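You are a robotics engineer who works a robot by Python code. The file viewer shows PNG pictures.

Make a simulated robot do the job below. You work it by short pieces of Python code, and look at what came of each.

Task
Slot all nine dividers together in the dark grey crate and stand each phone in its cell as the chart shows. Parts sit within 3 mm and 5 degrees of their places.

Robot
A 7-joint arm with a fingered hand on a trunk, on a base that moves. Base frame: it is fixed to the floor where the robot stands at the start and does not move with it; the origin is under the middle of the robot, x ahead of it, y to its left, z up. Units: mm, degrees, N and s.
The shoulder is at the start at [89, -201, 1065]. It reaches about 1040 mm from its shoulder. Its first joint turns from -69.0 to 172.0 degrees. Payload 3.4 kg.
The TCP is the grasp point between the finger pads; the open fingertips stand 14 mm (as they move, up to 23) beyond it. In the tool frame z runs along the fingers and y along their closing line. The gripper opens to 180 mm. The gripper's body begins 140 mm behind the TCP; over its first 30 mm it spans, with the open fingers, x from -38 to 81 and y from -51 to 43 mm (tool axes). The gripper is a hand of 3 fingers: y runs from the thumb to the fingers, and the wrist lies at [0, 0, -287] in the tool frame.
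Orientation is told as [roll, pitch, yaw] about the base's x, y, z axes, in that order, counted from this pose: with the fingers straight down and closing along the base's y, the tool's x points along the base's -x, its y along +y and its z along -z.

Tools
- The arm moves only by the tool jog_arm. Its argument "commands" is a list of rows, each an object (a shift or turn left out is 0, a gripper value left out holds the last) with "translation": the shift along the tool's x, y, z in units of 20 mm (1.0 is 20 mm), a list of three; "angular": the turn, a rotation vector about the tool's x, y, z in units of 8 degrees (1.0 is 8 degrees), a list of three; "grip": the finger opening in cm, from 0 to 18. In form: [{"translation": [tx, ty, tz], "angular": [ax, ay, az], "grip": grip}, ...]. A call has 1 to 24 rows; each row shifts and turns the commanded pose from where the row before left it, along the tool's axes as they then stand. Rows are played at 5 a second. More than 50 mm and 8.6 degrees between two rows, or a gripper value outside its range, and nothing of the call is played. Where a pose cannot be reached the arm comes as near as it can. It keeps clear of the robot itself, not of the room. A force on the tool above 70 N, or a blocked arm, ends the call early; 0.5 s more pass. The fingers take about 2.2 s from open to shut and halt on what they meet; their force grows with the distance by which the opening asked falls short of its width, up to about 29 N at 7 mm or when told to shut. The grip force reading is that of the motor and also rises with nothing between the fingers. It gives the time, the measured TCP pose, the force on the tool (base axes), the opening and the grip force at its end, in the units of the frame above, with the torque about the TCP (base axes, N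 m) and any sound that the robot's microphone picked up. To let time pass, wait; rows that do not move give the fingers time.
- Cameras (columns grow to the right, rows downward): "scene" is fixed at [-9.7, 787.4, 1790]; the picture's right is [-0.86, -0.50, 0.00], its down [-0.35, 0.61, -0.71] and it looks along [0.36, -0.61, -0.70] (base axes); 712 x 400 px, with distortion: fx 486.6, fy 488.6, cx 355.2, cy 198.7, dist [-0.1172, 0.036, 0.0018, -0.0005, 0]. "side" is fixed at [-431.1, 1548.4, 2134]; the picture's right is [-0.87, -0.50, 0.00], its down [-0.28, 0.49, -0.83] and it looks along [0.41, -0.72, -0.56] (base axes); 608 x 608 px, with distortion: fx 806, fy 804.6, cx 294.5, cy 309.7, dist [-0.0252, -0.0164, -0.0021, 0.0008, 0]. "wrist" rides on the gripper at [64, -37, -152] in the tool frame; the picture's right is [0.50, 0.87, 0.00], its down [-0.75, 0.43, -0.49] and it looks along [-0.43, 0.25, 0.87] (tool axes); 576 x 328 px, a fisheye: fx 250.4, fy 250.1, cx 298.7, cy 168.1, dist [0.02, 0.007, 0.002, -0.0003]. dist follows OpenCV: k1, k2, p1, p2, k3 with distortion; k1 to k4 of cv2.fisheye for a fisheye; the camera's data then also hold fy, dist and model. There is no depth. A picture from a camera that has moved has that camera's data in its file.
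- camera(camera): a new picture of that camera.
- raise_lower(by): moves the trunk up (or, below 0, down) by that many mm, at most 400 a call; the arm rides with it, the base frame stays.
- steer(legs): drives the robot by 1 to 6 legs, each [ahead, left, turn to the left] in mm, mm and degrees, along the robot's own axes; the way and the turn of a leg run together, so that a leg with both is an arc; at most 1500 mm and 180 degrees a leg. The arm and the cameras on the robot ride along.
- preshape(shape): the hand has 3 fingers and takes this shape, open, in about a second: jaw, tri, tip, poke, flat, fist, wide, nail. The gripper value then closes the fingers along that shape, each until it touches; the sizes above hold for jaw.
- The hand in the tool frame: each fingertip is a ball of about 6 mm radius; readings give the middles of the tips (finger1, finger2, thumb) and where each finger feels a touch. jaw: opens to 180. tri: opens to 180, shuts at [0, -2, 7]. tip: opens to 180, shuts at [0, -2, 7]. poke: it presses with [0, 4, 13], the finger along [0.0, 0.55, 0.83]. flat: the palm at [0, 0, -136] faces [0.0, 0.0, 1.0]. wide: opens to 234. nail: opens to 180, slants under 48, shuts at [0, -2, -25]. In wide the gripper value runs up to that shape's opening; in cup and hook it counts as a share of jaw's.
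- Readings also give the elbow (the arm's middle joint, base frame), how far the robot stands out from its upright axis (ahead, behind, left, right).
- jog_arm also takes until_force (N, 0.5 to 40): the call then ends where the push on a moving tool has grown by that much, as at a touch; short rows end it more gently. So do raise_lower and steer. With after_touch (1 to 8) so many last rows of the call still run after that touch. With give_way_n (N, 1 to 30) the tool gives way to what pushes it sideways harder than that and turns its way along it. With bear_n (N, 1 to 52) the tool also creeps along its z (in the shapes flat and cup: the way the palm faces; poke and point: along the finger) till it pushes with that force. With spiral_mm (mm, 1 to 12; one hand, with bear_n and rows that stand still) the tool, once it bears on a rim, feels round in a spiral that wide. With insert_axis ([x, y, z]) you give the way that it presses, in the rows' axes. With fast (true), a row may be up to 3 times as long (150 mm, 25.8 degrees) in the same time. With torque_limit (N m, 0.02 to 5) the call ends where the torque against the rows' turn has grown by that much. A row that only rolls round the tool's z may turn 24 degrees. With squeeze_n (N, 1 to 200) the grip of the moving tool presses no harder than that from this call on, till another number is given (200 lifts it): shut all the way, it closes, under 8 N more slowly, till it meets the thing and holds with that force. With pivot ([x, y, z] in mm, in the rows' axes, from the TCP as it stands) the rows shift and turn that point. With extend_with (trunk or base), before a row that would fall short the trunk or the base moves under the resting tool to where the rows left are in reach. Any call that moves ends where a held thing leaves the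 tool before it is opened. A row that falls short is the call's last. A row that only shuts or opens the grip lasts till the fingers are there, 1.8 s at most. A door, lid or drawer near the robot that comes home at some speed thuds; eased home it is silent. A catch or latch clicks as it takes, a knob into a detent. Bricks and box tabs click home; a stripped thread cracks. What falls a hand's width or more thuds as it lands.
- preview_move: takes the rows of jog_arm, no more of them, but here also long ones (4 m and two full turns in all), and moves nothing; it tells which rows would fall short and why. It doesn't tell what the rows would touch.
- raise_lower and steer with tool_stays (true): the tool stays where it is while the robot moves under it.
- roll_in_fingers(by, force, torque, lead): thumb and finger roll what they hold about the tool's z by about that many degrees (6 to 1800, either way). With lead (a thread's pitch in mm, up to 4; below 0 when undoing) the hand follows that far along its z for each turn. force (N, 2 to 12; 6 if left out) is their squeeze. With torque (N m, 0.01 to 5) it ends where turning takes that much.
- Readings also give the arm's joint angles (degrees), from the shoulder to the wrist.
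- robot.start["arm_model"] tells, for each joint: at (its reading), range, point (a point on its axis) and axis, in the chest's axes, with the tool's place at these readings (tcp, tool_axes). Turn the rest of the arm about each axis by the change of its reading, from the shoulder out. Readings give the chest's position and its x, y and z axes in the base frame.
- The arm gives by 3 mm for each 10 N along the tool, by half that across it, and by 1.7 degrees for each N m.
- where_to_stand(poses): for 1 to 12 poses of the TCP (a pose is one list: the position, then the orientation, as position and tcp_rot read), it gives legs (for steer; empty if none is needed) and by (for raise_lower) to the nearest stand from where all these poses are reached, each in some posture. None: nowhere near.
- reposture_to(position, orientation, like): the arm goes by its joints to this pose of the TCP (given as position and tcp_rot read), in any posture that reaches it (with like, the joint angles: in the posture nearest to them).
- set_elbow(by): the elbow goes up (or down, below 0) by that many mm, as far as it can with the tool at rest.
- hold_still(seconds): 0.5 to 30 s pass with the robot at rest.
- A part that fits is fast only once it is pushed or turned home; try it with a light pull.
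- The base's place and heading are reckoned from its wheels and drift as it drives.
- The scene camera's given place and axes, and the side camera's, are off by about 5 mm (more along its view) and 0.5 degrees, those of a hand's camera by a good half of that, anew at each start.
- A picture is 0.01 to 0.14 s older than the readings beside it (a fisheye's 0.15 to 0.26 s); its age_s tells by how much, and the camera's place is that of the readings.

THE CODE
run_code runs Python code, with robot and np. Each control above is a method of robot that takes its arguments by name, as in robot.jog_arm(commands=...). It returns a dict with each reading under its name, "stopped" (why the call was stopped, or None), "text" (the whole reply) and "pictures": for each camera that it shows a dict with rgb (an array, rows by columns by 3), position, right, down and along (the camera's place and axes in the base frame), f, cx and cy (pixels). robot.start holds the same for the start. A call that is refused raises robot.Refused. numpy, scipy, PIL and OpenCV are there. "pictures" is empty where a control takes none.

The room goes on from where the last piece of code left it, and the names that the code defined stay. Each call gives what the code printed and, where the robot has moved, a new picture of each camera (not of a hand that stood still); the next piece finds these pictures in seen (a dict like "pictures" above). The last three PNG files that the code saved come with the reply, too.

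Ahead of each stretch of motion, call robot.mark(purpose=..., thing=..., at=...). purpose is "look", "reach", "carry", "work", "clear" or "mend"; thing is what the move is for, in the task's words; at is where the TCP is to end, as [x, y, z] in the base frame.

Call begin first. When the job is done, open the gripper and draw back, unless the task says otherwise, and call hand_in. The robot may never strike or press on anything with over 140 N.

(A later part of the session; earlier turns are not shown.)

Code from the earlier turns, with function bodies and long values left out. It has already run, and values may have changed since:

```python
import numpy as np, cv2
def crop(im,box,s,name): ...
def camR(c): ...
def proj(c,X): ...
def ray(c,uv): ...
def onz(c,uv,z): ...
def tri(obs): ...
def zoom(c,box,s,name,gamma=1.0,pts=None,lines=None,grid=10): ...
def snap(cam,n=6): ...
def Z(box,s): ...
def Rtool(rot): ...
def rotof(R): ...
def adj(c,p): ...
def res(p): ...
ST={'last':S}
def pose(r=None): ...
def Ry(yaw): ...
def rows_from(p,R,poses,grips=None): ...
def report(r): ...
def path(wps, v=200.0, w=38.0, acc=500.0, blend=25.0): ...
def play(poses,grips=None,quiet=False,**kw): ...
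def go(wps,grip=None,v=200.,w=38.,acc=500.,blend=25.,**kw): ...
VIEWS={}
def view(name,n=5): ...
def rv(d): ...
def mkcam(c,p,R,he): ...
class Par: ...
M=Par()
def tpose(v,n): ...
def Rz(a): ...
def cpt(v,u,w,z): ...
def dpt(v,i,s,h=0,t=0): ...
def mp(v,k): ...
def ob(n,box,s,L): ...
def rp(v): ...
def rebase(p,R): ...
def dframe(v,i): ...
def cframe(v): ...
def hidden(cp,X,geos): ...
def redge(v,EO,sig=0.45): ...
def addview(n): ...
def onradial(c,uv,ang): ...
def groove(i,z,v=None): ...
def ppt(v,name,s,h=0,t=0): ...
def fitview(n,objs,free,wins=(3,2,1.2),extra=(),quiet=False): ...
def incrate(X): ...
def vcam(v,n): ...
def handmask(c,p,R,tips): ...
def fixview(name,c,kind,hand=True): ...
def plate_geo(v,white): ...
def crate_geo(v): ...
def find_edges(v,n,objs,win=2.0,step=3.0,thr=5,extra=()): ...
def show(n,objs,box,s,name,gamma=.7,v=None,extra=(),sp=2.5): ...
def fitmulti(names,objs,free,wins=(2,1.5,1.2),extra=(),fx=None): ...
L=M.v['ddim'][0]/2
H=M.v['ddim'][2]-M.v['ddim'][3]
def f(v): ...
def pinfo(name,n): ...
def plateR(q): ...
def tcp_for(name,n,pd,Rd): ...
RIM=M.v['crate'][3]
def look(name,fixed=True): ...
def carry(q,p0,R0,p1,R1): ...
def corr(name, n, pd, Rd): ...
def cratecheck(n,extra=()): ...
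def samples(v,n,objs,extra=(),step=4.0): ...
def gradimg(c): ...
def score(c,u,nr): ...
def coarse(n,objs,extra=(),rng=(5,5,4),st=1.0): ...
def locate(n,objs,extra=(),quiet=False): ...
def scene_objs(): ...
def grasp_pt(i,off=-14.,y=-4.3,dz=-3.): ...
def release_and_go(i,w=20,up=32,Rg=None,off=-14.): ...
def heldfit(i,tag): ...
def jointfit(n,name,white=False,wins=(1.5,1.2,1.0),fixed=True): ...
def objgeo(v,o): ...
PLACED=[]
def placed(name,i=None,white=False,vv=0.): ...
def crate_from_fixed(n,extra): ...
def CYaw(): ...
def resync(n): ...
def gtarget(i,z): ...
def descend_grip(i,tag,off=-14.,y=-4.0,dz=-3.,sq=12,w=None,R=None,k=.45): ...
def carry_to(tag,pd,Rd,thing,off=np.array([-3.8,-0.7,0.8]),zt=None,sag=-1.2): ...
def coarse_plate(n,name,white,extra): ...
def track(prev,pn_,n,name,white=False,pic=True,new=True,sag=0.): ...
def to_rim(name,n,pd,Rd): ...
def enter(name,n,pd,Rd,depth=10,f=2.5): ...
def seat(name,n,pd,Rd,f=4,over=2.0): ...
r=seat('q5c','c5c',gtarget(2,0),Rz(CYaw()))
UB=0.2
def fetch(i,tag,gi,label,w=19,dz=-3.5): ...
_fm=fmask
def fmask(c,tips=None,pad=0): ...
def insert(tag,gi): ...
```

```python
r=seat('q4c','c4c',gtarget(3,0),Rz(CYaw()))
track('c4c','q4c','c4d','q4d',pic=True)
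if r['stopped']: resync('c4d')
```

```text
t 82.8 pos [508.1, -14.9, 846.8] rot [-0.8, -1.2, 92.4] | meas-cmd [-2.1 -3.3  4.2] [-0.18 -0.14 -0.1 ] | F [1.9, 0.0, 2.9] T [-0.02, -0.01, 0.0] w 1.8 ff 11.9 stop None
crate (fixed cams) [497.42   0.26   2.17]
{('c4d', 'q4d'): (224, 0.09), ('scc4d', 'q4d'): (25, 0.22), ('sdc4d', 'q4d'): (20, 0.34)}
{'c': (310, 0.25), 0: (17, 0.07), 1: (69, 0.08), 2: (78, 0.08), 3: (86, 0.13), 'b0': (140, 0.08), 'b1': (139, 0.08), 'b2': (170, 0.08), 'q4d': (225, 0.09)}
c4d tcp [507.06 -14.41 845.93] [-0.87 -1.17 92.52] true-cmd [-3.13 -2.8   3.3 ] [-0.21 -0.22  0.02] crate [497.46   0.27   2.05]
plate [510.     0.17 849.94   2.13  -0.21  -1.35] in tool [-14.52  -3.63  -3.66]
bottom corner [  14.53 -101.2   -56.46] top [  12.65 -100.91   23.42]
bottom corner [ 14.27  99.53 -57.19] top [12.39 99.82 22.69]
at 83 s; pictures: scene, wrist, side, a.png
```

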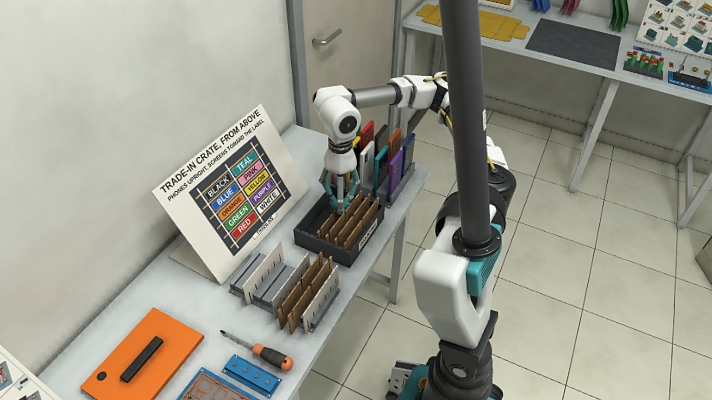

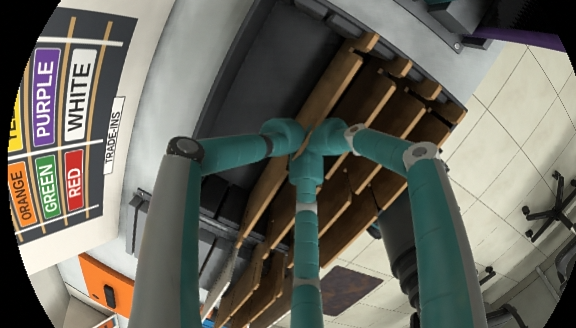

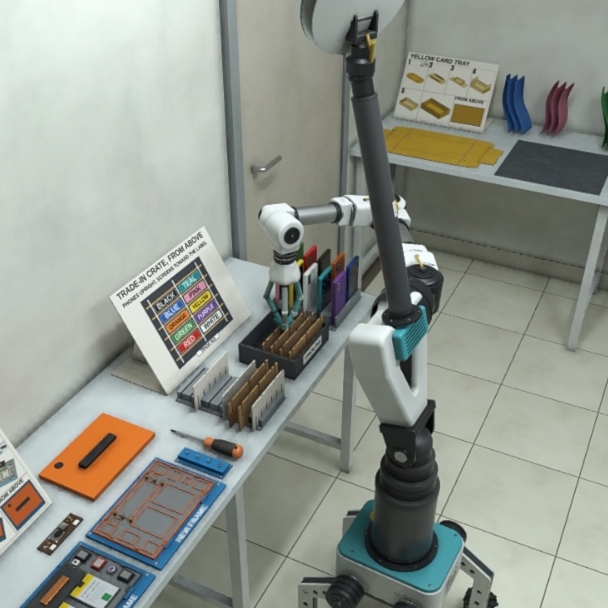

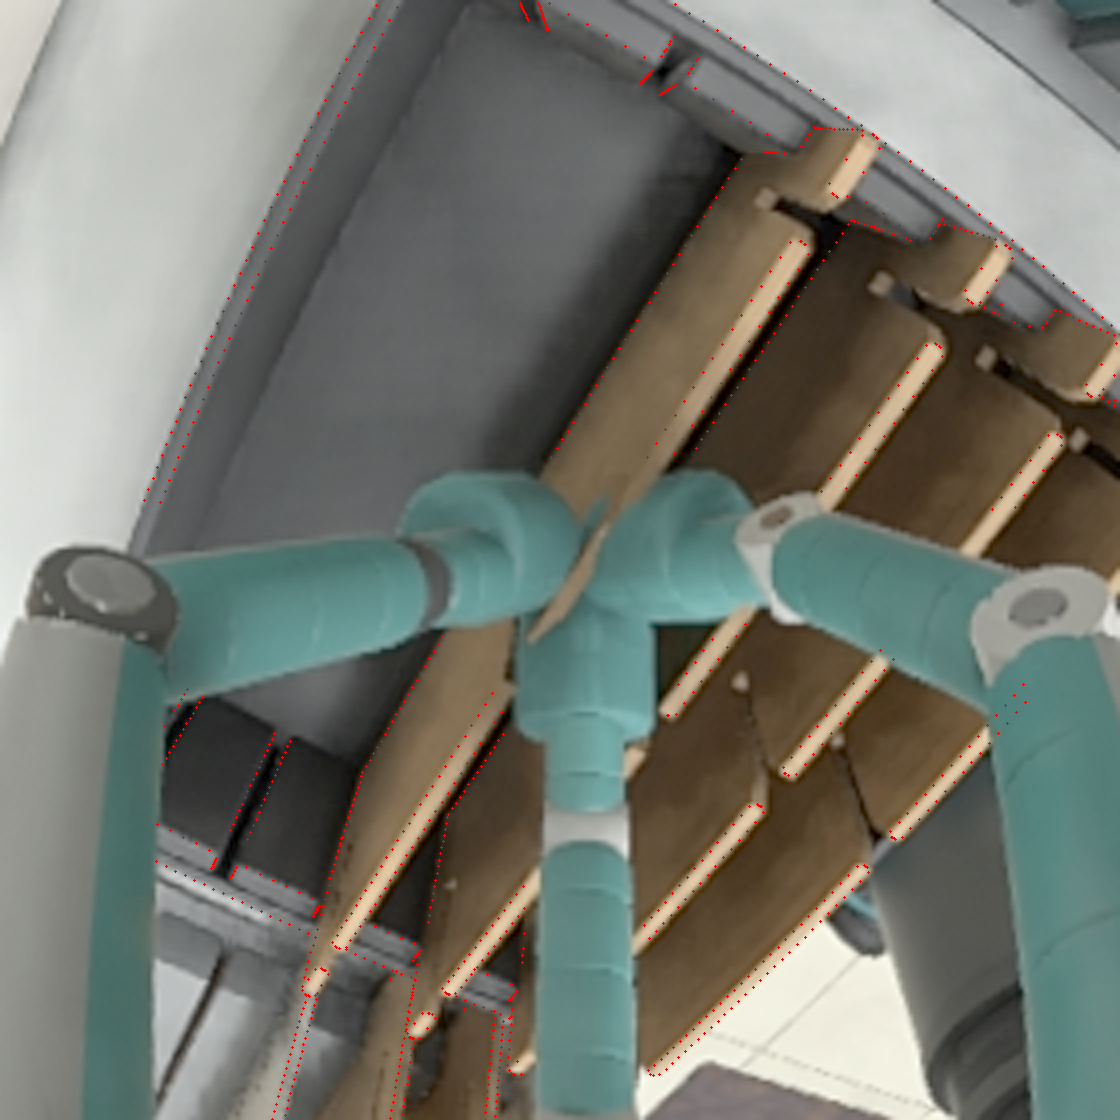

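```python
placed('b3',3)
fetch(2,'2',4,'brown divider 5',w=17,dz=-3.0)
for o_ in PLACED: print(o_[1],M.v[o_[1]].round(2))
```

```text
t 87.9 pos [454.1, 230.9, 875.6] rot [0.0, -0.2, 92.9] | meas-cmd [-1.5 -1.4  4.6] [ 0.2   0.01 -0.1 ] | F [-0.2, 0.9, 0.2] T [-0.01, -0.02, -0.02] w 17.4 ff 0.0 stop None
edges {"('crate',)": 68, "('d', 0)": 72, "('d', 1)": 150, "('d', 2)": 216, "('d', 3)": 105, "('d', 6)": 112, "('in', 'b0', False)": 24} rms 0.27 med 0.13
a2 tcp [453.58 231.73 873.51] [-0.06 -0.14 92.9 ] true-cmd [-2.04 -0.57  2.51] [ 0.14 -0.05 -0.1 ] true-meas [-0.52  0.83 -2.09]
t 89.7 pos [454.8, 233.7, 847.5] rot [0.1, -0.2, 92.9] | meas-cmd [-0.2  0.5  3.6] [ 0.19  0.11 -0.1 ] | F [-0.6, 0.2, 0.1] T [0.01, 0.02, -0.01] w 17.4 ff 0.1 stop None
edges {"('crate',)": 59, "('d', 0)": 77, "('d', 1)": 179, "('d', 2)": 255, "('d', 3)": 114, "('d', 6)": 115, "('in', 'b0', False)": 20} rms 0.24 med 0.12
g2 tcp [453.86 234.13 847.96] [-0.03 -0.15 92.9 ] true-cmd [-1.18  0.95  4.06] [ 0.15 -0.02 -0.1 ] true-meas [-0.94  0.43  0.46]
shift [0.76 0.   0.  ]
t 91.2 pos [455.3, 233.6, 847.2] rot [0.0, -0.2, 92.9] | meas-cmd [-0.5  0.4  3.3] [ 0.2   0.01 -0.1 ] | F [-0.2, -0.2, 0.0] T [0.0, -0.02, -0.04] w 2.0 ff 11.9 stop None
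[[3.7, 4.2, 6.4], [-4.1, 4.7, 6.7], [-0.3, -6.9, 7.0]] [[1.5, 1.4, 6.0], [-1.8, 1.2, 6.9], [-0.1, -4.0, 6.9]]
edges {"('crate',)": 63, "('d', 0)": 78, "('d', 1)": 181, "('d', 3)": 114, "('d', 6)": 120, "('in', 'b0', False)": 21} rms 0.23 med 0.12
h2 tcp [454.62 233.97 846.3 ] [-0.02 -0.18 92.89] true-cmd [-1.19  0.79  2.4 ] [ 0.18 -0.01 -0.11] true-meas [-0.68  0.37 -0.9 ]
edges {"('p', 'q2', False)": 205} rms 0.2 med 0.11
plate [457.81 246.26 846.85   2.73  -0.08   0.39] in tool [-12.11  -3.81  -0.51]
t 94.9 pos [538.0, -8.0, 913.3] rot [-0.5, -1.1, 92.3] | meas-cmd [0.1 1.2 2.6] [-0.1   0.   -0.03] | F [-0.4, 0.1, 0.5] T [-0.02, 0.01, 0.02] w 2.2 ff 12.2 stop None
[[3.7, 4.2, 6.4], [-4.1, 4.7, 6.7], [-0.3, -6.9, 7.0]] [None, [-1.7, 2.4, 6.9], [0.3, -3.4, 6.9]]
crate (fixed cams) [497.34   0.27   2.19]
{('c2a', 'q2a'): (243, 0.13), ('scc2a', 'q2a'): (69, 0.09), ('sdc2a', 'q2a'): (63, 0.2)}
{'c': (312, 0.17), 0: (44, 0.16), 1: (72, 0.14), 3: (108, 0.13), 6: (44, 0.24), 'b0': (120, 0.19), 'b1': (120, 0.07), 'b2': (113, 0.09), 'b3': (102, 0.07), 'q2a': (242, 0.13)}
c2a tcp [536.88  -9.3  913.07] [-0.44 -0.98 92.54] true-cmd [-0.98 -0.12  2.41] [-0.22  0.06  0.22] crate [497.75   0.46   2.13]
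plate [539.94   3.12 913.82   2.67  -0.47   0.26] in tool [-12.28  -3.62  -0.51]
bottom corner [ 42.87 -99.93   7.85] top [ 43.23 -99.27  87.75]
bottom corner [ 40.95 100.79   6.21] top [ 41.3  101.45  86.11]
b0 [-68.88   0.86  21.63  -0.02  -0.02   0.01]
b1 [-40.87  -0.3   21.63  -0.04   0.02  -0.03]
b2 [-14.42   0.13  21.66  -0.04  -0.01  -0.58]
b3 [13.6  -0.26 21.27 -0.04 -0.02  0.06]
at 95 s; pictures: scene, wrist, side, a.png
```

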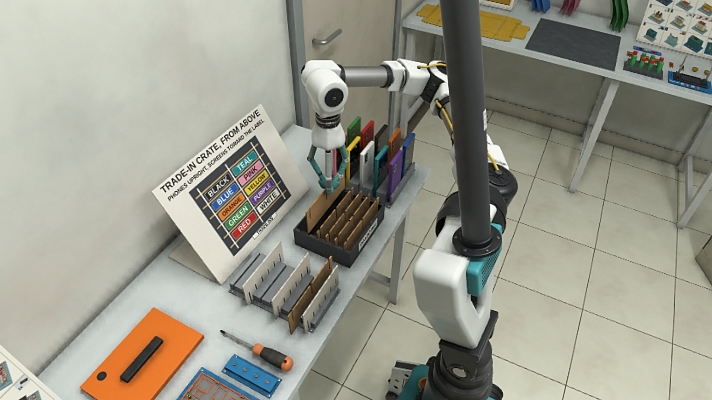

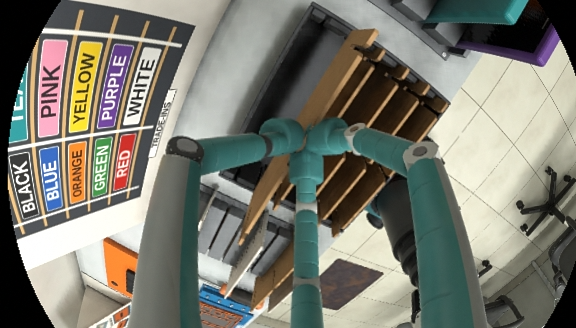

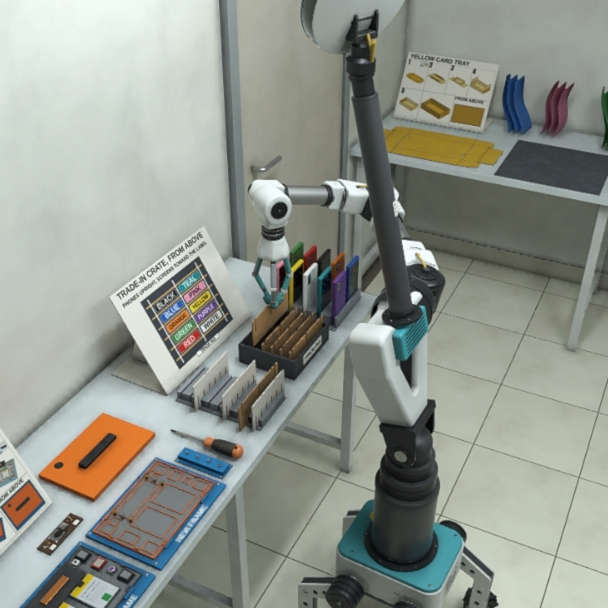

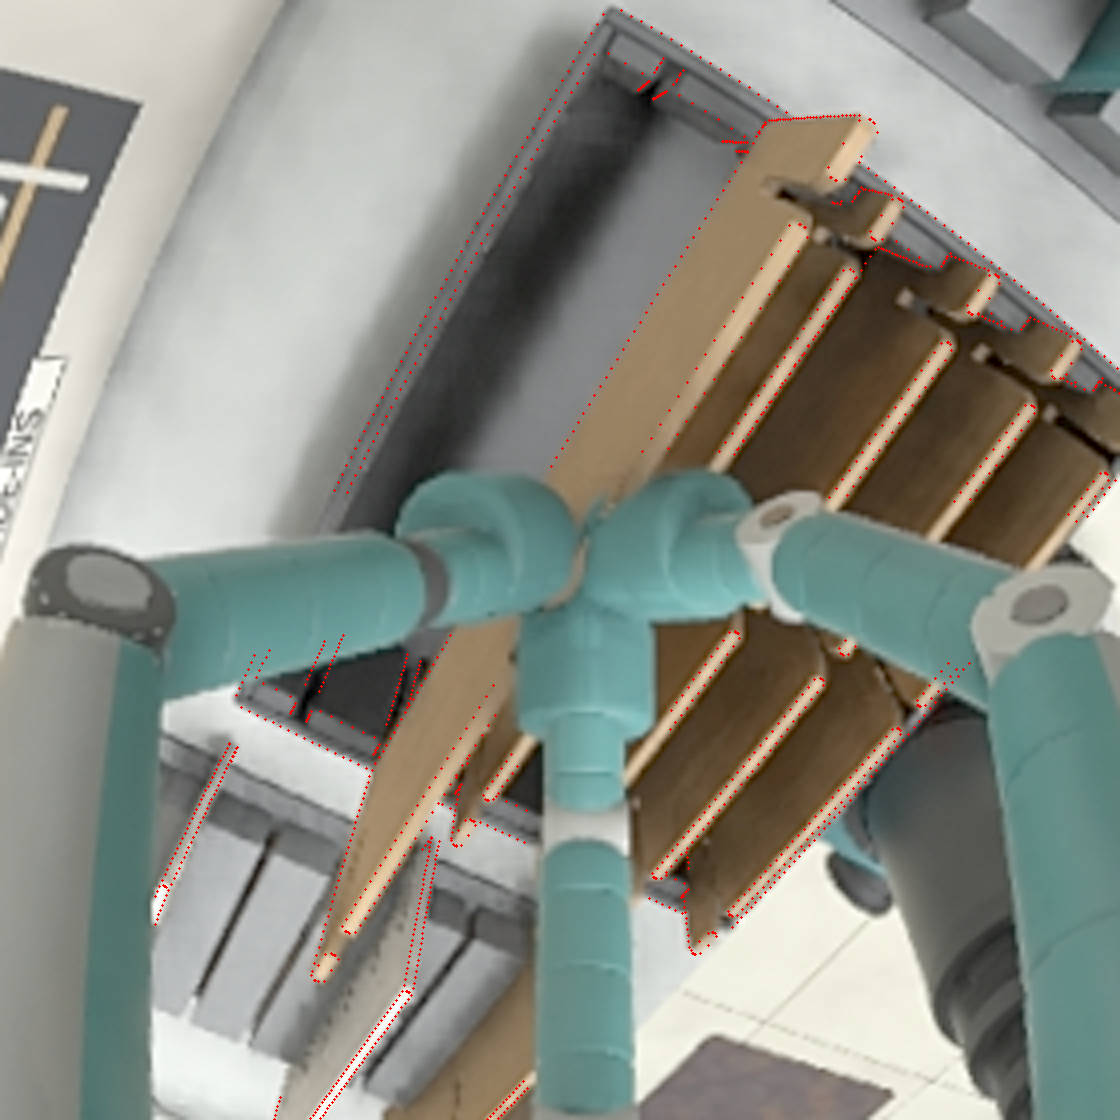

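```python
def by_corner(gi,vL,zL,th):
    oc,Rc=cframe(M.v); Rp=Rc@rv([th,0,0]); c=oc+Rc@np.array([(gi-2.5)*M.v['cdim'][2]+UB,vL,zL])
    return c-Rp@np.array([0,L,-H]),Rp
def insert(tag,gi):
    T=lambda k:('q'+tag+k,'c'+tag+k)
    r=to_rim(*T('a'),*by_corner(gi,99.0,1.5,-2.0))
    track(T('a')[1],T('a')[0],T('b')[1],T('b')[0],pic=False)
    if r['stopped']: resync(T('b')[1]); return
    z0=incrate(ppt(M.v,T('b')[0],L,H))[2]
    seq=[(99.0,z0,-2),(99.0,min(z0,0.3),-2),(99.2,-2.2,-2),(100.0,-4,-2),(100.9,-4.5,-1.7),(100.9,-5.5,-.9),(100.7,-7.5,-.2),(100.5,-10,0),(100.4,-11.5,0)]
    r=play([corr(*T('b'),*by_corner(gi,*s)) for s in seq],until_force=3.5)
    track(T('b')[1],T('b')[0],T('c')[1],T('c')[0],pic=False)
    if r['stopped']: resync(T('c')[1])
    zs=[incrate(ppt(M.v,T('c')[0],s*L,H))[2] for s in(-1,1)]
    if max(zs)>-2.5: print('NOT IN',zs); return
    r=seat(*T('c'),gtarget(gi,0),Rz(CYaw()))
    track(T('c')[1],T('c')[0],T('d')[1],T('d')[0],pic=True)
    if r['stopped']: resync(T('d')[1])
def resync(n,e=1.2):
    ST['p'][2]=tpose(M.v,n)[0][2]-e; VIEWS[n]['cp']=ST['p'].copy()
UB=0.1
insert('2',4)
```

```text
t 96.3 pos [538.1, -9.8, 910.2] rot [-0.6, 0.3, 92.0] | meas-cmd [ 1.7 -1.   1.3] [0.03 0.18 0.21] | F [0.5, 1.1, 0.2] T [0.01, -0.03, -0.03] w 2.2 ff 12.0 stop None
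crate (fixed cams) [497.33   0.35   2.2 ]
{('c2b', 'q2b'): (241, 0.13), ('scc2b', 'q2b'): (66, 0.14), ('sdc2b', 'q2b'): (67, 0.19)}
{'c': (331, 0.21), 0: (44, 0.17), 1: (70, 0.12), 3: (109, 0.12), 6: (42, 0.31), 'b0': (118, 0.16), 'b1': (123, 0.08), 'b2': (114, 0.09), 'b3': (101, 0.11), 'q2b': (241, 0.13)}
c2b tcp [536.1  -10.79 908.93] [-0.67  0.26 92.04] true-cmd [-0.31 -1.96  0.03] [0.07 0.11 0.25] crate [497.69   0.36   2.19]
plate [539.28   1.65 909.42   2.18  -1.7    0.04] in tool [-12.32  -3.62  -0.5 ]
bottom corner [  41.53 -103.      5.65] top [  41.59 -100.62   85.52]
bottom corner [41.56 97.65 -0.32] top [ 41.62 100.02  79.55]
t 98.6 pos [535.1, -9.3, 898.2] rot [-0.7, -1.6, 91.9] | meas-cmd [-0.6 -0.8  3.8] [0.23 0.11 0.11] | F [0.7, -2.4, 2.1] T [0.0, 0.0, -0.01] w 2.2 ff 11.7 stop None
crate (fixed cams) [497.62   2.66   2.79]
{('c2c', 'q2c'): (232, 0.15), ('scc2c', 'q2c'): (43, 0.34), ('sdc2c', 'q2c'): (43, 0.22)}
{'c': (339, 0.23), 0: (43, 0.18), 1: (70, 0.13), 3: (113, 0.15), 6: (39, 0.42), 'b0': (125, 0.19), 'b1': (127, 0.06), 'b2': (129, 0.07), 'b3': (110, 0.1), 'q2c': (228, 0.13)}
c2c tcp [534.33 -10.16 896.95] [-0.69 -1.44 92.04] true-cmd [-1.4  -1.66  2.55] [0.06 0.11 0.25] crate [497.96   2.84   2.78]
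plate [536.34   1.77 895.46   3.07   1.53  -1.21] in tool [-11.81  -2.41   1.82]
bottom corner [  40.48 -101.13  -13.96] top [  38.8  -103.27   65.9 ]
bottom corner [39.43 99.53 -8.61] top [37.76 97.39 71.25]
t 100.4 pos [537.5, -6.3, 886.3] rot [0.3, 0.1, 91.4] | meas-cmd [-0.7 -0.9 40.5] [ 0.08 -0.07 -0.1 ] | F [-0.2, -2.0, 0.2] T [0.02, 0.01, 0.01] w 2.8 ff 11.9 stop stopped in row 7: the force on the tool changed by as much as was asked; the commanded pose now lies on the row's line, as far along as the tool got
crate (fixed cams) [499.01   3.13   4.13]
{('c2d', 'q2d'): (165, 0.38), ('scc2d', 'q2d'): (33, 0.3), ('sdc2d', 'q2d'): (11, 0.6)}
{'c': (244, 0.28), 0: (25, 0.17), 1: (53, 0.1), 3: (118, 0.13), 6: (38, 0.44), 'b0': (130, 0.08), 'b1': (131, 0.06), 'b2': (110, 0.09), 'b3': (101, 0.11), 'q2d': (166, 0.35)}
c2d tcp [537.43  -9.08 886.36] [ 0.2   0.13 91.48] true-cmd [-0.8  -3.7  40.56] [ 0.06 -0.16 -0.02] crate [499.22   5.34   4.53]
plate [540.22   2.78 884.12   4.11   3.85   1.36] in tool [-11.79  -3.11   2.2 ]
bottom corner [  37.99 -100.55  -29.21] top [  39.85 -105.93   50.49]
bottom corner [ 39.63  99.73 -15.72] top [41.49 94.35 63.98]
at 101 s; pictures: scene, wrist, side, a.png
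```

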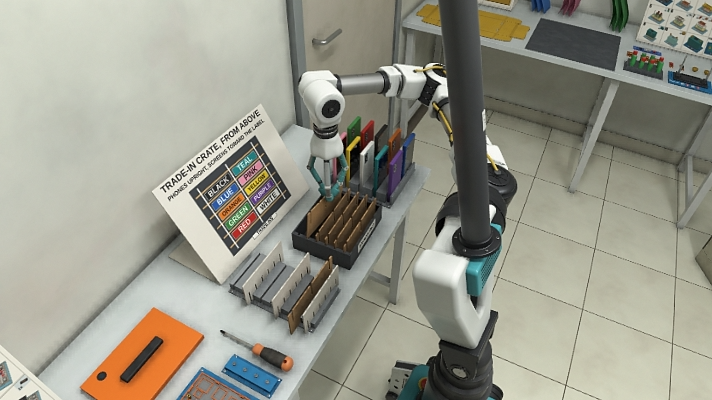

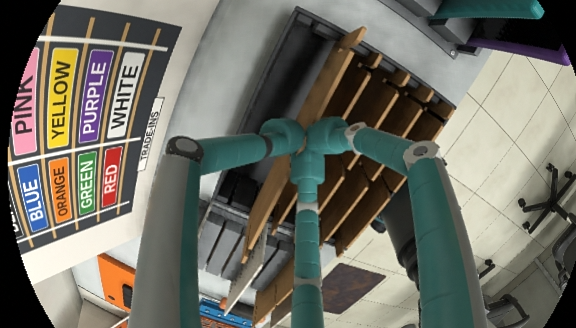

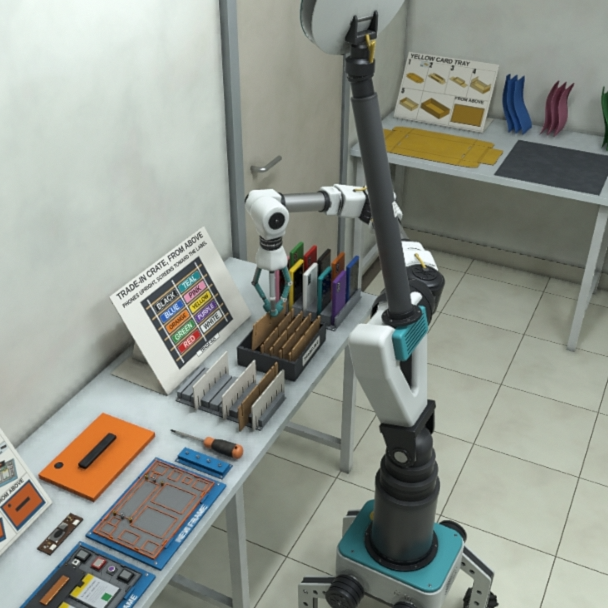

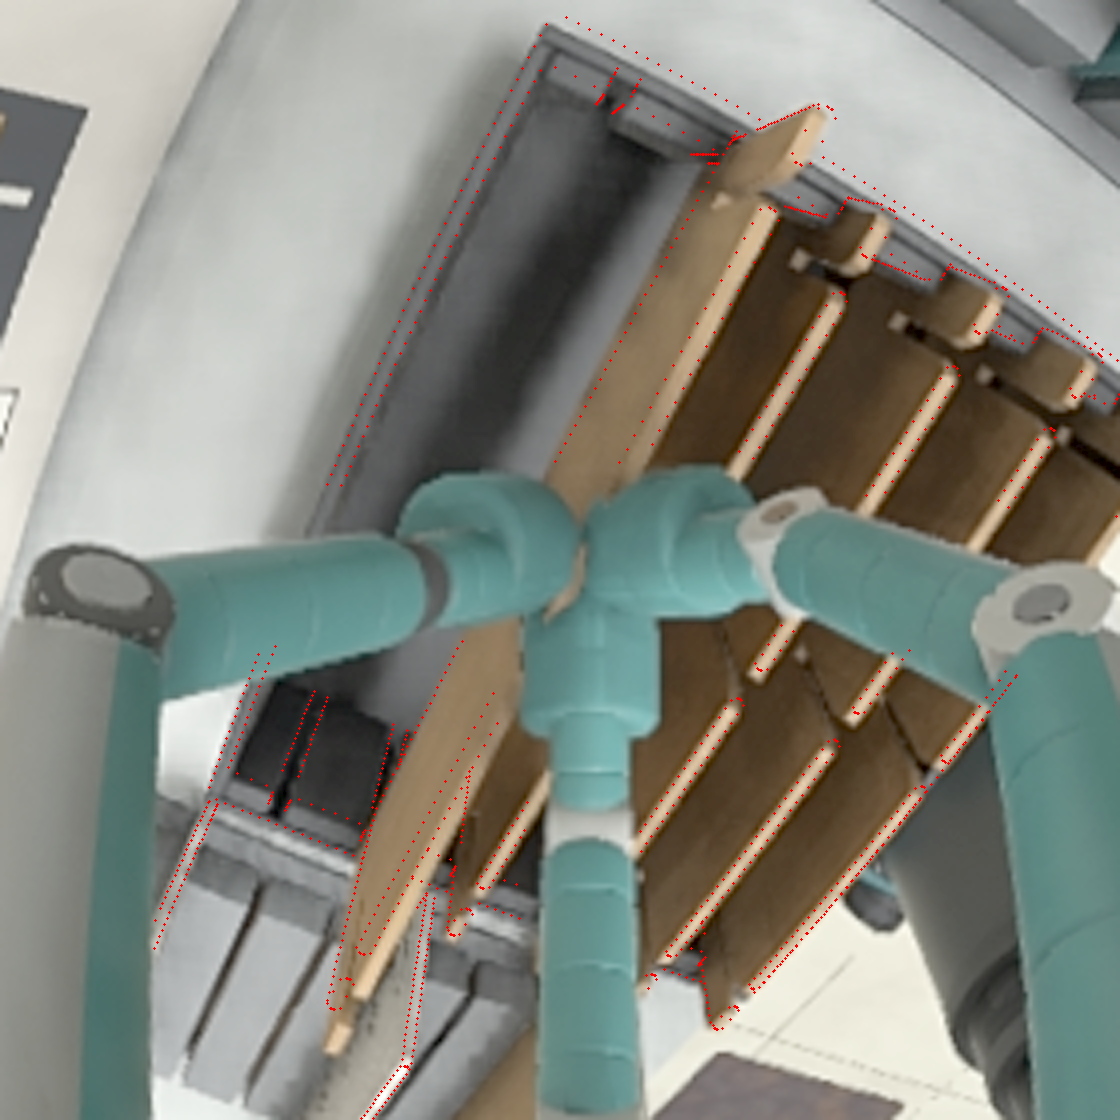

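```python
zoom(VIEWS['scc2d'],(285,165,395,275),10,'a.png',0.6)
zoom(VIEWS['c2d'],(200,150,330,280),9,'b.png',0.55)
zoom(VIEWS['c2d'],(280,0,440,110),8,'c.png',0.55)
print(ST['last']['text'])
```

```text
time_s: 100.4
position: [537.5, -6.3, 886.3]
tcp_rot: [0.3, 0.1, 91.4]
contact_force: [-0.2, -2.0, 0.2]
wrist_torque: [0.02, 0.01, 0.01]
width: 2.8
finger_force: 11.9
shape: jaw
fingertips: [[5.1, 3.9, 7.1], [-3.3, 4.6, 5.9], [-0.3, -6.9, 7.0]]
touch: [-, -, [0.2, -3.7, 7.1]]
joint angles: [112.8, 52.8, -83.7, 110.3, -80.1, 101.2, 57.6]
elbow: [385.7, -317.3, 1105.4]
joints allow a turn about the tool's z of: [110.0, -230.0]
trunk travel left (down, up): [-173.0, 369.0]
robot x, y, heading: [37.7, 171.0, -0.0]
stands out: [608.0, 277.0, 267.0, 568.0]
chest position: [112.9, 166.2, 1064.7]
chest axes: [[0.9707, 0.0046, -0.2403], [-0.0034, 1.0, 0.0051], [0.2403, -0.0041, 0.9707]]
stopped in row 7: the force on the tool changed by as much as was asked; the commanded pose now lies on the row's line, as far along as the tool got
at 101 s; pictures: a.png, b.png, c.png
```

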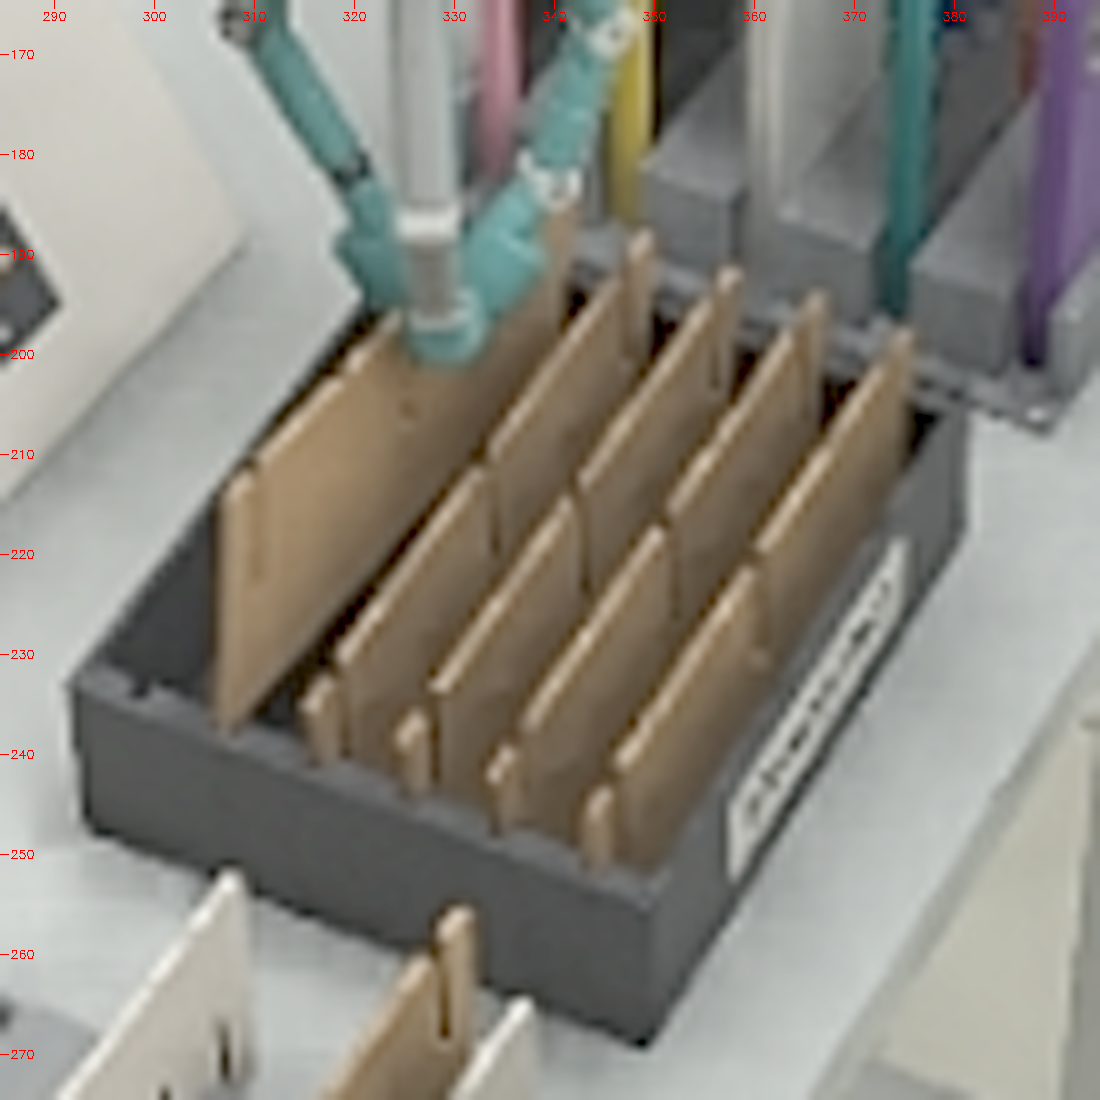

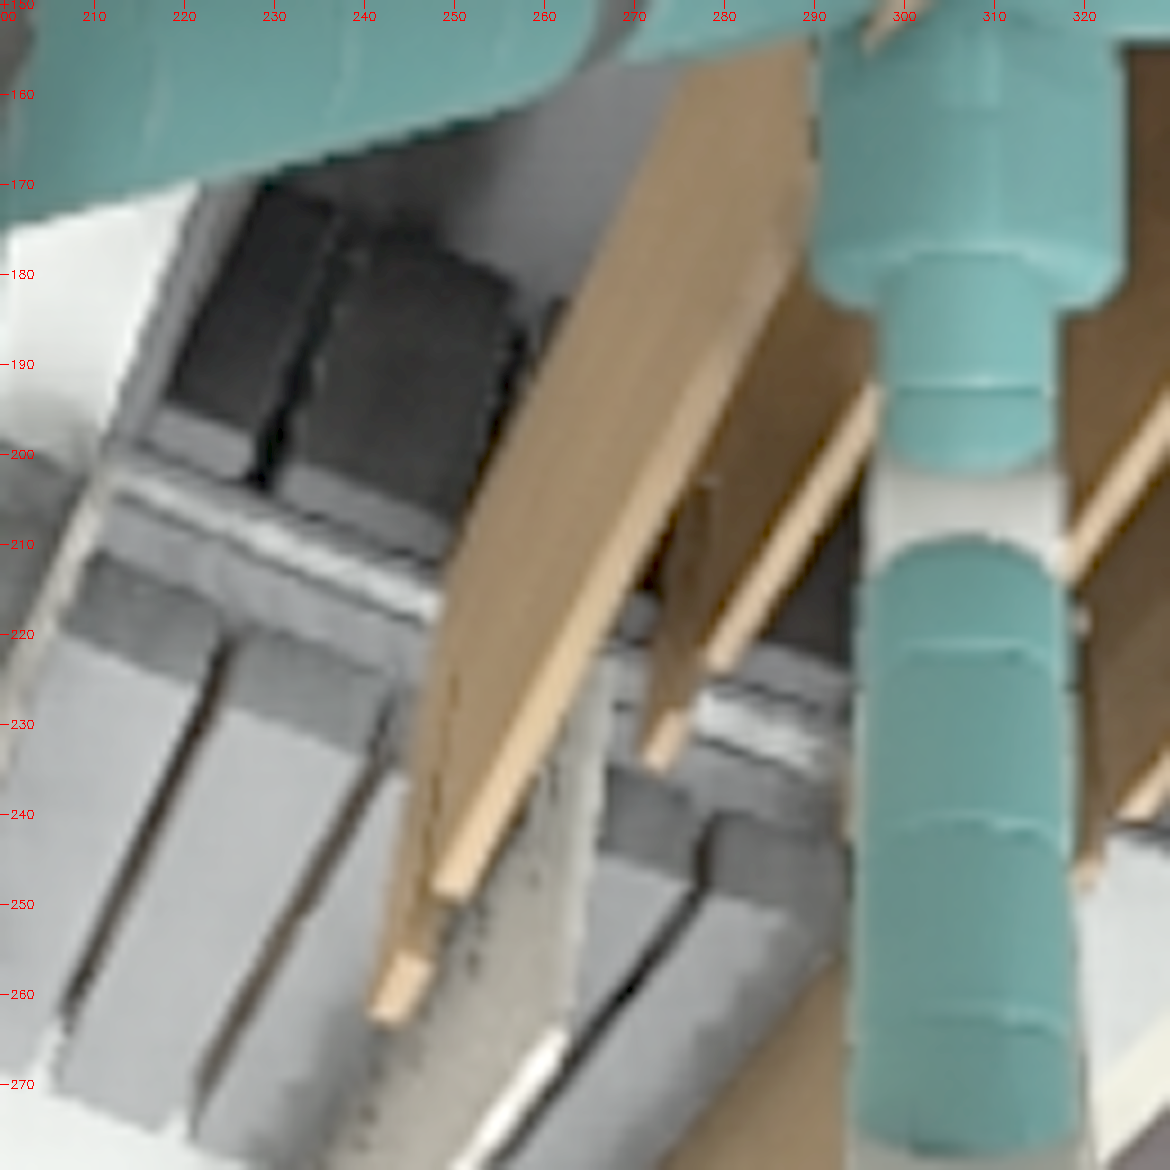

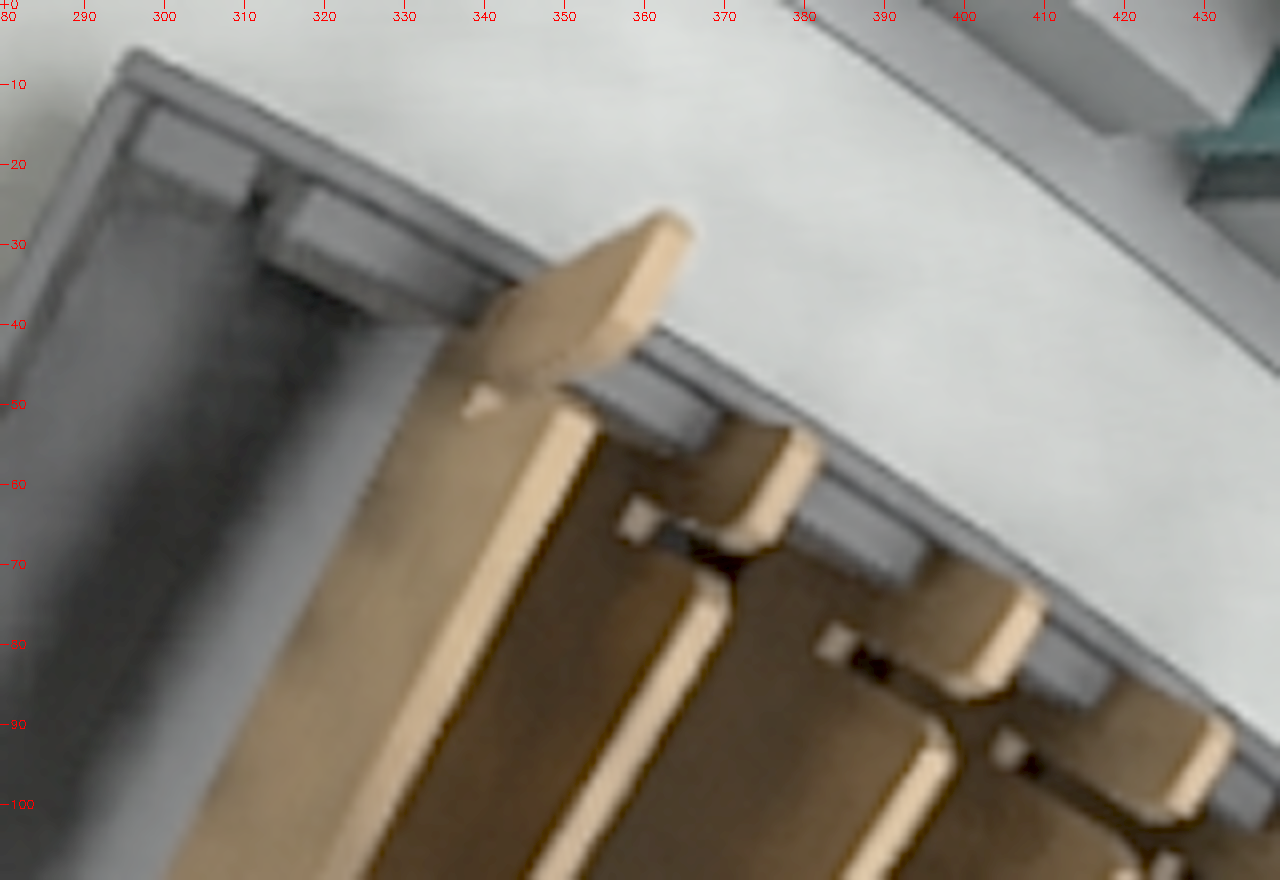

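```python
za=Z((285,165),10); zb=Z((200,150),9); zc=Z((280,0),8)
cp=[('scc2d',('c',1,1,'t'),za(66,685)),('scc2d',('c',-1,1,'t'),za(648,905)),('scc2d',('c',-1,1,'b'),za(643,1050)),('scc2d',('c',1,1,'b'),za(88,832)),('scc2d',('c',-1,-1,'b'),za(968,522)),('c2d',('c',1,-1,'t'),zc(132,45)),('c2d',('c',1,1,'t'),zb(105,465)),('c2d',('g',5,1),zb(268,462))]
pp=[('c2d',(-L,0,0),zc(678,218)),('c2d',(L,0,0),zb(388,1022)),('c2d',(-85.6,0,0),zc(605,372)),('c2d',(85.6,0,0),zb(432,928)),('scc2d',(L,0,0),za(232,490)),('scc2d',(L,H,0),za(228,742))]
M.pr['crate']=(M.v['crate'].copy(),np.array([10,10,4,.01,.01])); M.add('q2d',M.v['q2d'],np.array([5,5,5,4,8,4]))
def f(v): return np.concatenate([(proj(vcam(v,n),mp(v,k))[0]-uv)/.5 for n,k,uv in cp]+[(proj(vcam(v,n),ppt(v,'q2d',*a))[0]-uv)/.5 for n,a,uv in pp])
print(M.solve(f,['crate','q2d']).round(1),M.v['crate'],M.v['q2d'])
for o_ in PLACED: M.v[o_[1]]=M.pr[o_[1]][0].copy()
jointfit('c2d','q2d',wins=(2,1.5,1.2,1.0))
show('c2d',scene_objs()+[('p','q2d',False)],(160,0,440,280),4,'a.png',.6); show('scc2d',[('crate',)]+PLACED+[('p','q2d',False)],(285,165,395,275),10,'b.png',.6)
```

```text
[ 0.5 -1.4  0.9 -1.1  2.1 -0.4 -0.  -0.8 -0.3  2.1 -0.   0.5 -0.1 -1.6 -0.7  3.7  0.7  0.2 -0.7  1.  -1.2 -0.   1.5 -1.7 -0.7  0.4  0.3 -1.8] [498.64459442   7.81292417   4.77430096 826.8865975  765.0369595 ] [539.60010651   1.91569657 889.08849617   4.71548377   9.28790704   1.33569581]
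{'c': (347, 0.19), 0: (31, 0.2), 1: (54, 0.09), 3: (119, 0.11), 6: (32, 0.27), 'b0': (125, 0.08), 'b1': (130, 0.05), 'b2': (110, 0.07), 'b3': (106, 0.1), 'q2d': (229, 0.12)}
c2d tcp [537.02  -7.09 885.82] [ 0.26  0.15 91.47] true-cmd [-1.22 -1.71  0.65] [ 0.04 -0.11 -0.03] crate [498.71   9.6    4.67]
plate [539.44   3.84 889.57   4.49   9.02  -0.16] in tool [-10.86  -2.69  -3.8 ]
bottom corner [ 40.08 -95.66 -31.96] top [  39.83 -108.18   46.96]
bottom corner [ 40.68 102.6   -0.5 ] top [40.43 90.07 78.42]
at 101 s; pictures: a.png, b.png
```

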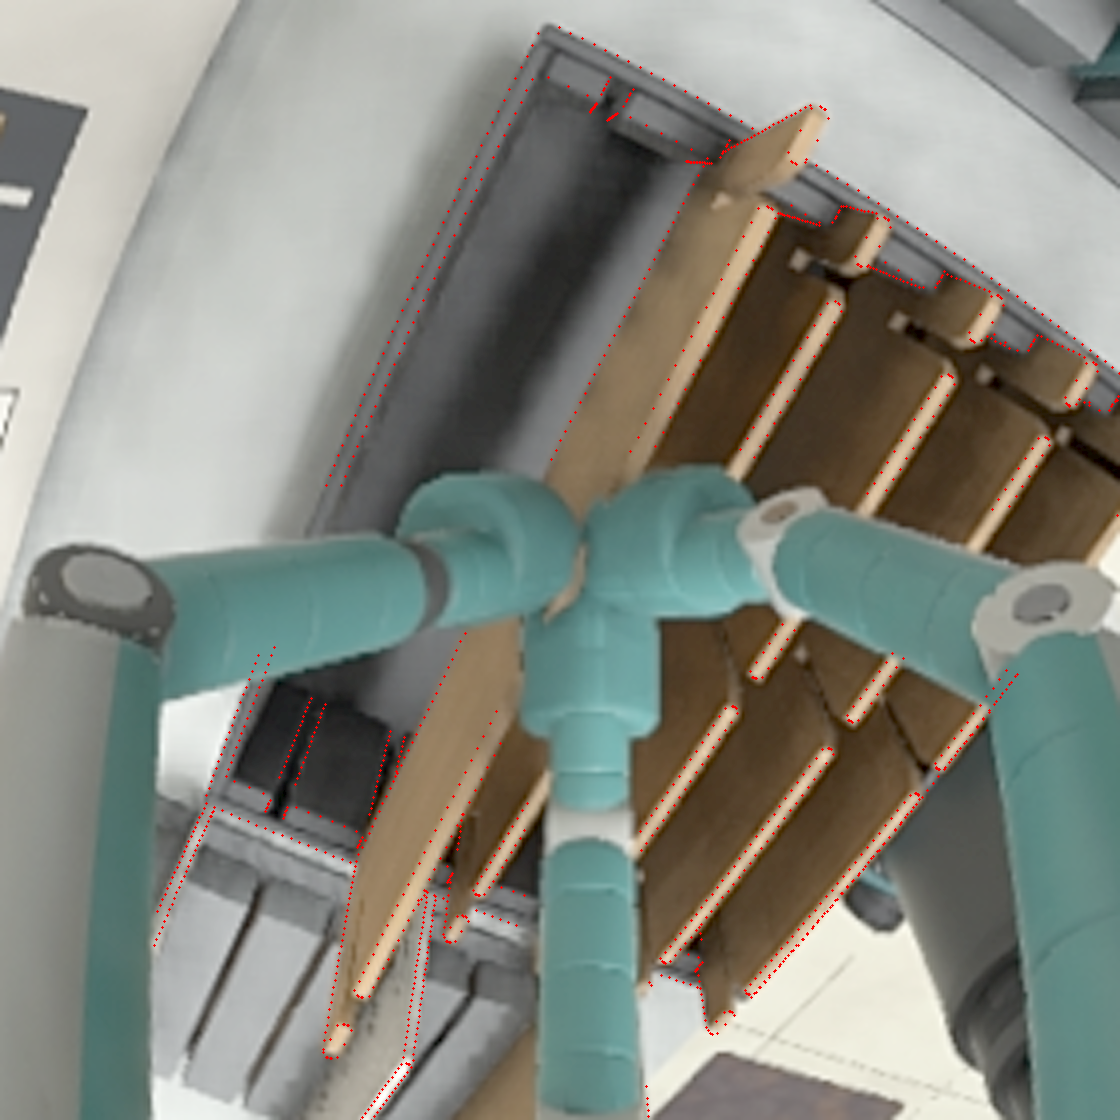

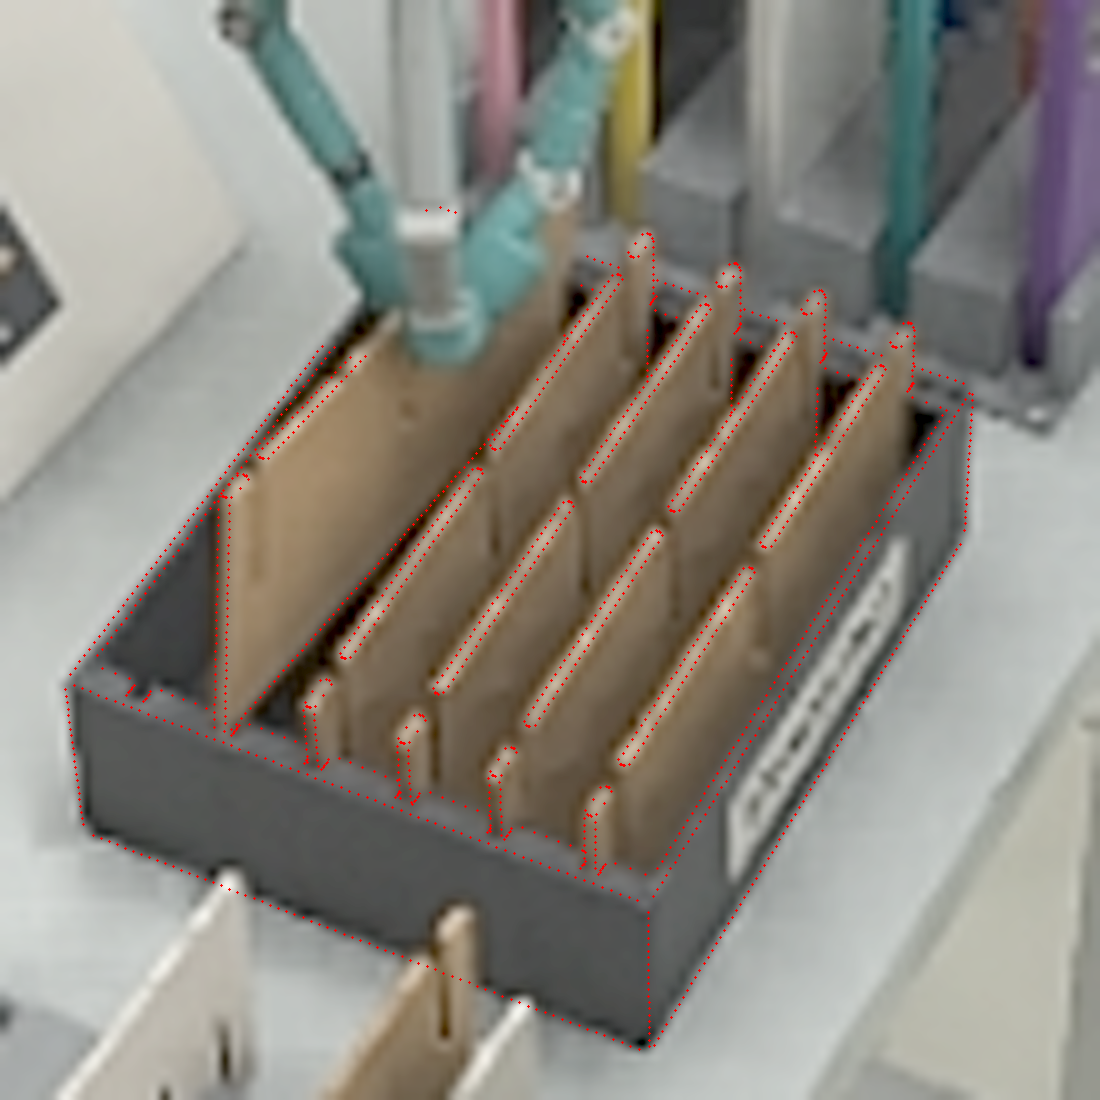

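```python
def coarse_plate(n,name,white,extra,pr=6):
    q=M.v[name].copy(); p,R=tpose(M.v,n); piv=p+R@np.array([0,-3.5,7]); Rq=plateR(q); pl=(piv-q[:3])@Rq
    def mk(dx,dy,dp,dl):
        k=q.copy(); k[3]+=dy; k[4]+=dp; k[5]+=dl; k[:3]=piv+Rq[:,0]*dx-plateR(k)@pl; return k
    dat=[]
    for nn,wt in((n,1),('sc'+n,.5)):
        X,nr,cam=samples(M.v,nn,[('p',name,white)],extra,step=3); dat.append((VIEWS[nn],(X-q[:3])@Rq,nr,cam,wt))
    sc=lambda k:sum(wt*score(c,proj(cam,Xl@plateR(k).T+k[:3]),nr) for c,Xl,nr,cam,wt in dat)
    best=[(sc(mk(*a)),a) for a in [(dx,dy,dp,dl) for dx in(-1.4,-.7,0,.7,1.4) for dy in np.arange(-1.6,1.61,.4) for dp in np.arange(-pr,pr+.1,.75) for dl in np.arange(-2.1,2.11,.7)]]
    best.sort(key=lambda x:-x[0]); print('coarse plate',np.round(best[0][1],2)); M.v[name]=mk(*best[0][1]); M.pr[name]=(M.v[name].copy(),M.pr[name][1])
def crate_from_fixed(n,extra):
    objs=[('crate',)]+[o for o in extra if o[0]=='in']; ex=[o for o in extra if o[0]!='in']
    X,nr,cam=samples(M.v,'sc'+n,objs,ex,step=2); c0=M.v['crate'].copy(); oc,_=cframe(M.v); c=VIEWS['sc'+n]
    best=max(((score(c,proj(cam,(X-oc)@Rz(a).T+oc+[dx,dy,0]),nr),dx,dy,a) for dx in np.arange(-6,6.1,1) for dy in np.arange(-8,8.1,1) for a in np.arange(-2.5,2.6,.5)))
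    M.v['crate'][:3]+=best[1:]
    M.pr['crate']=(M.v['crate'].copy(),np.array([4,4,2,.01,.01]))
    for w_ in(1.2,1.0,.8):
        EO=sum([find_edges(M.v,k+n,[('crate',)],win=w_,step=2,extra=extra) for k in('sc','sd')],[]); M.solve(lambda v:redge(v,EO,.7),['crate'],nfev=8)
    print('crate (fixed cams)',M.v['crate'][:3].round(2))
ST['p'][2]=885.8-1.0; VIEWS['c2d']['cp']=ST['p'].copy()
seq=[(102.6,0.2,8.3),(102.4,1.0,6.8),(101.9,1.4,5.2),(101.0,1.4,3.7),(100.1,1.3,2.7),(99.9,1.2,2.5),(99.9,1.2,2.5)]
ps=[corr('q2d','c2d',*by_corner(4,*s)) for s in seq]
for p_,R_ in ps: print(p_.round(1),rotof(R_).round(1))
robot.mark(purpose='mend',thing='brown divider 5',at=ps[-1][0].round(1).tolist())
r=play(ps,until_force=5)
track('c2d','q2d','c2e','q2e')
```

```text
[539.   -4.6 887. ] [ 0.5  0.9 91.7]
[538.9  -3.1 891. ] [ 0.4  2.4 91.7]
[538.8  -1.8 894.7] [ 0.3  4.  91.7]
[538.7  -0.9 897.8] [ 0.2  5.5 91.7]
[538.7  -0.6 899.7] [ 0.2  6.5 91.7]
[538.7  -0.5 900. ] [ 0.2  6.7 91.7]
[538.7  -0.5 900. ] [ 0.2  6.7 91.7]
t 102.2 pos [539.3, 0.2, 900.1] rot [0.3, 6.2, 91.9] | meas-cmd [0.6 0.7 0.1] [0.49 0.13 0.21] | F [0.1, -0.1, -0.3] T [0.06, -0.04, -0.02] w 2.4 ff 12.0 stop None
crate (fixed cams) [498.48  10.11   4.67]
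coarse plate [ 0.  -0.4 -1.5  0.7]
{('c2e', 'q2e'): (255, 0.12), ('scc2e', 'q2e'): (66, 0.22), ('sdc2e', 'q2e'): (58, 0.3)}
{'c': (342, 0.2), 0: (10, 0.09), 1: (45, 0.08), 3: (116, 0.14), 6: (33, 0.32), 'b0': (131, 0.14), 'b1': (130, 0.07), 'b2': (122, 0.1), 'b3': (102, 0.11), 'q2e': (255, 0.12)}
c2e tcp [537.74  -0.74 900.22] [ 0.33  6.27 92.  ] true-cmd [-0.94 -0.24  0.2 ] [0.42 0.16 0.31] crate [498.59  10.12   4.66]
plate [540.08  10.98 901.98   4.41   1.62   0.66] in tool [-11.37  -2.73  -3.04]
bottom corner [  40.06 -100.58   -7.61] top [  40.97 -102.84   72.26]
bottom corner [ 40.97 100.07  -1.94] top [41.88 97.81 77.93]
at 102 s; pictures: scene, wrist, side, a.png
```

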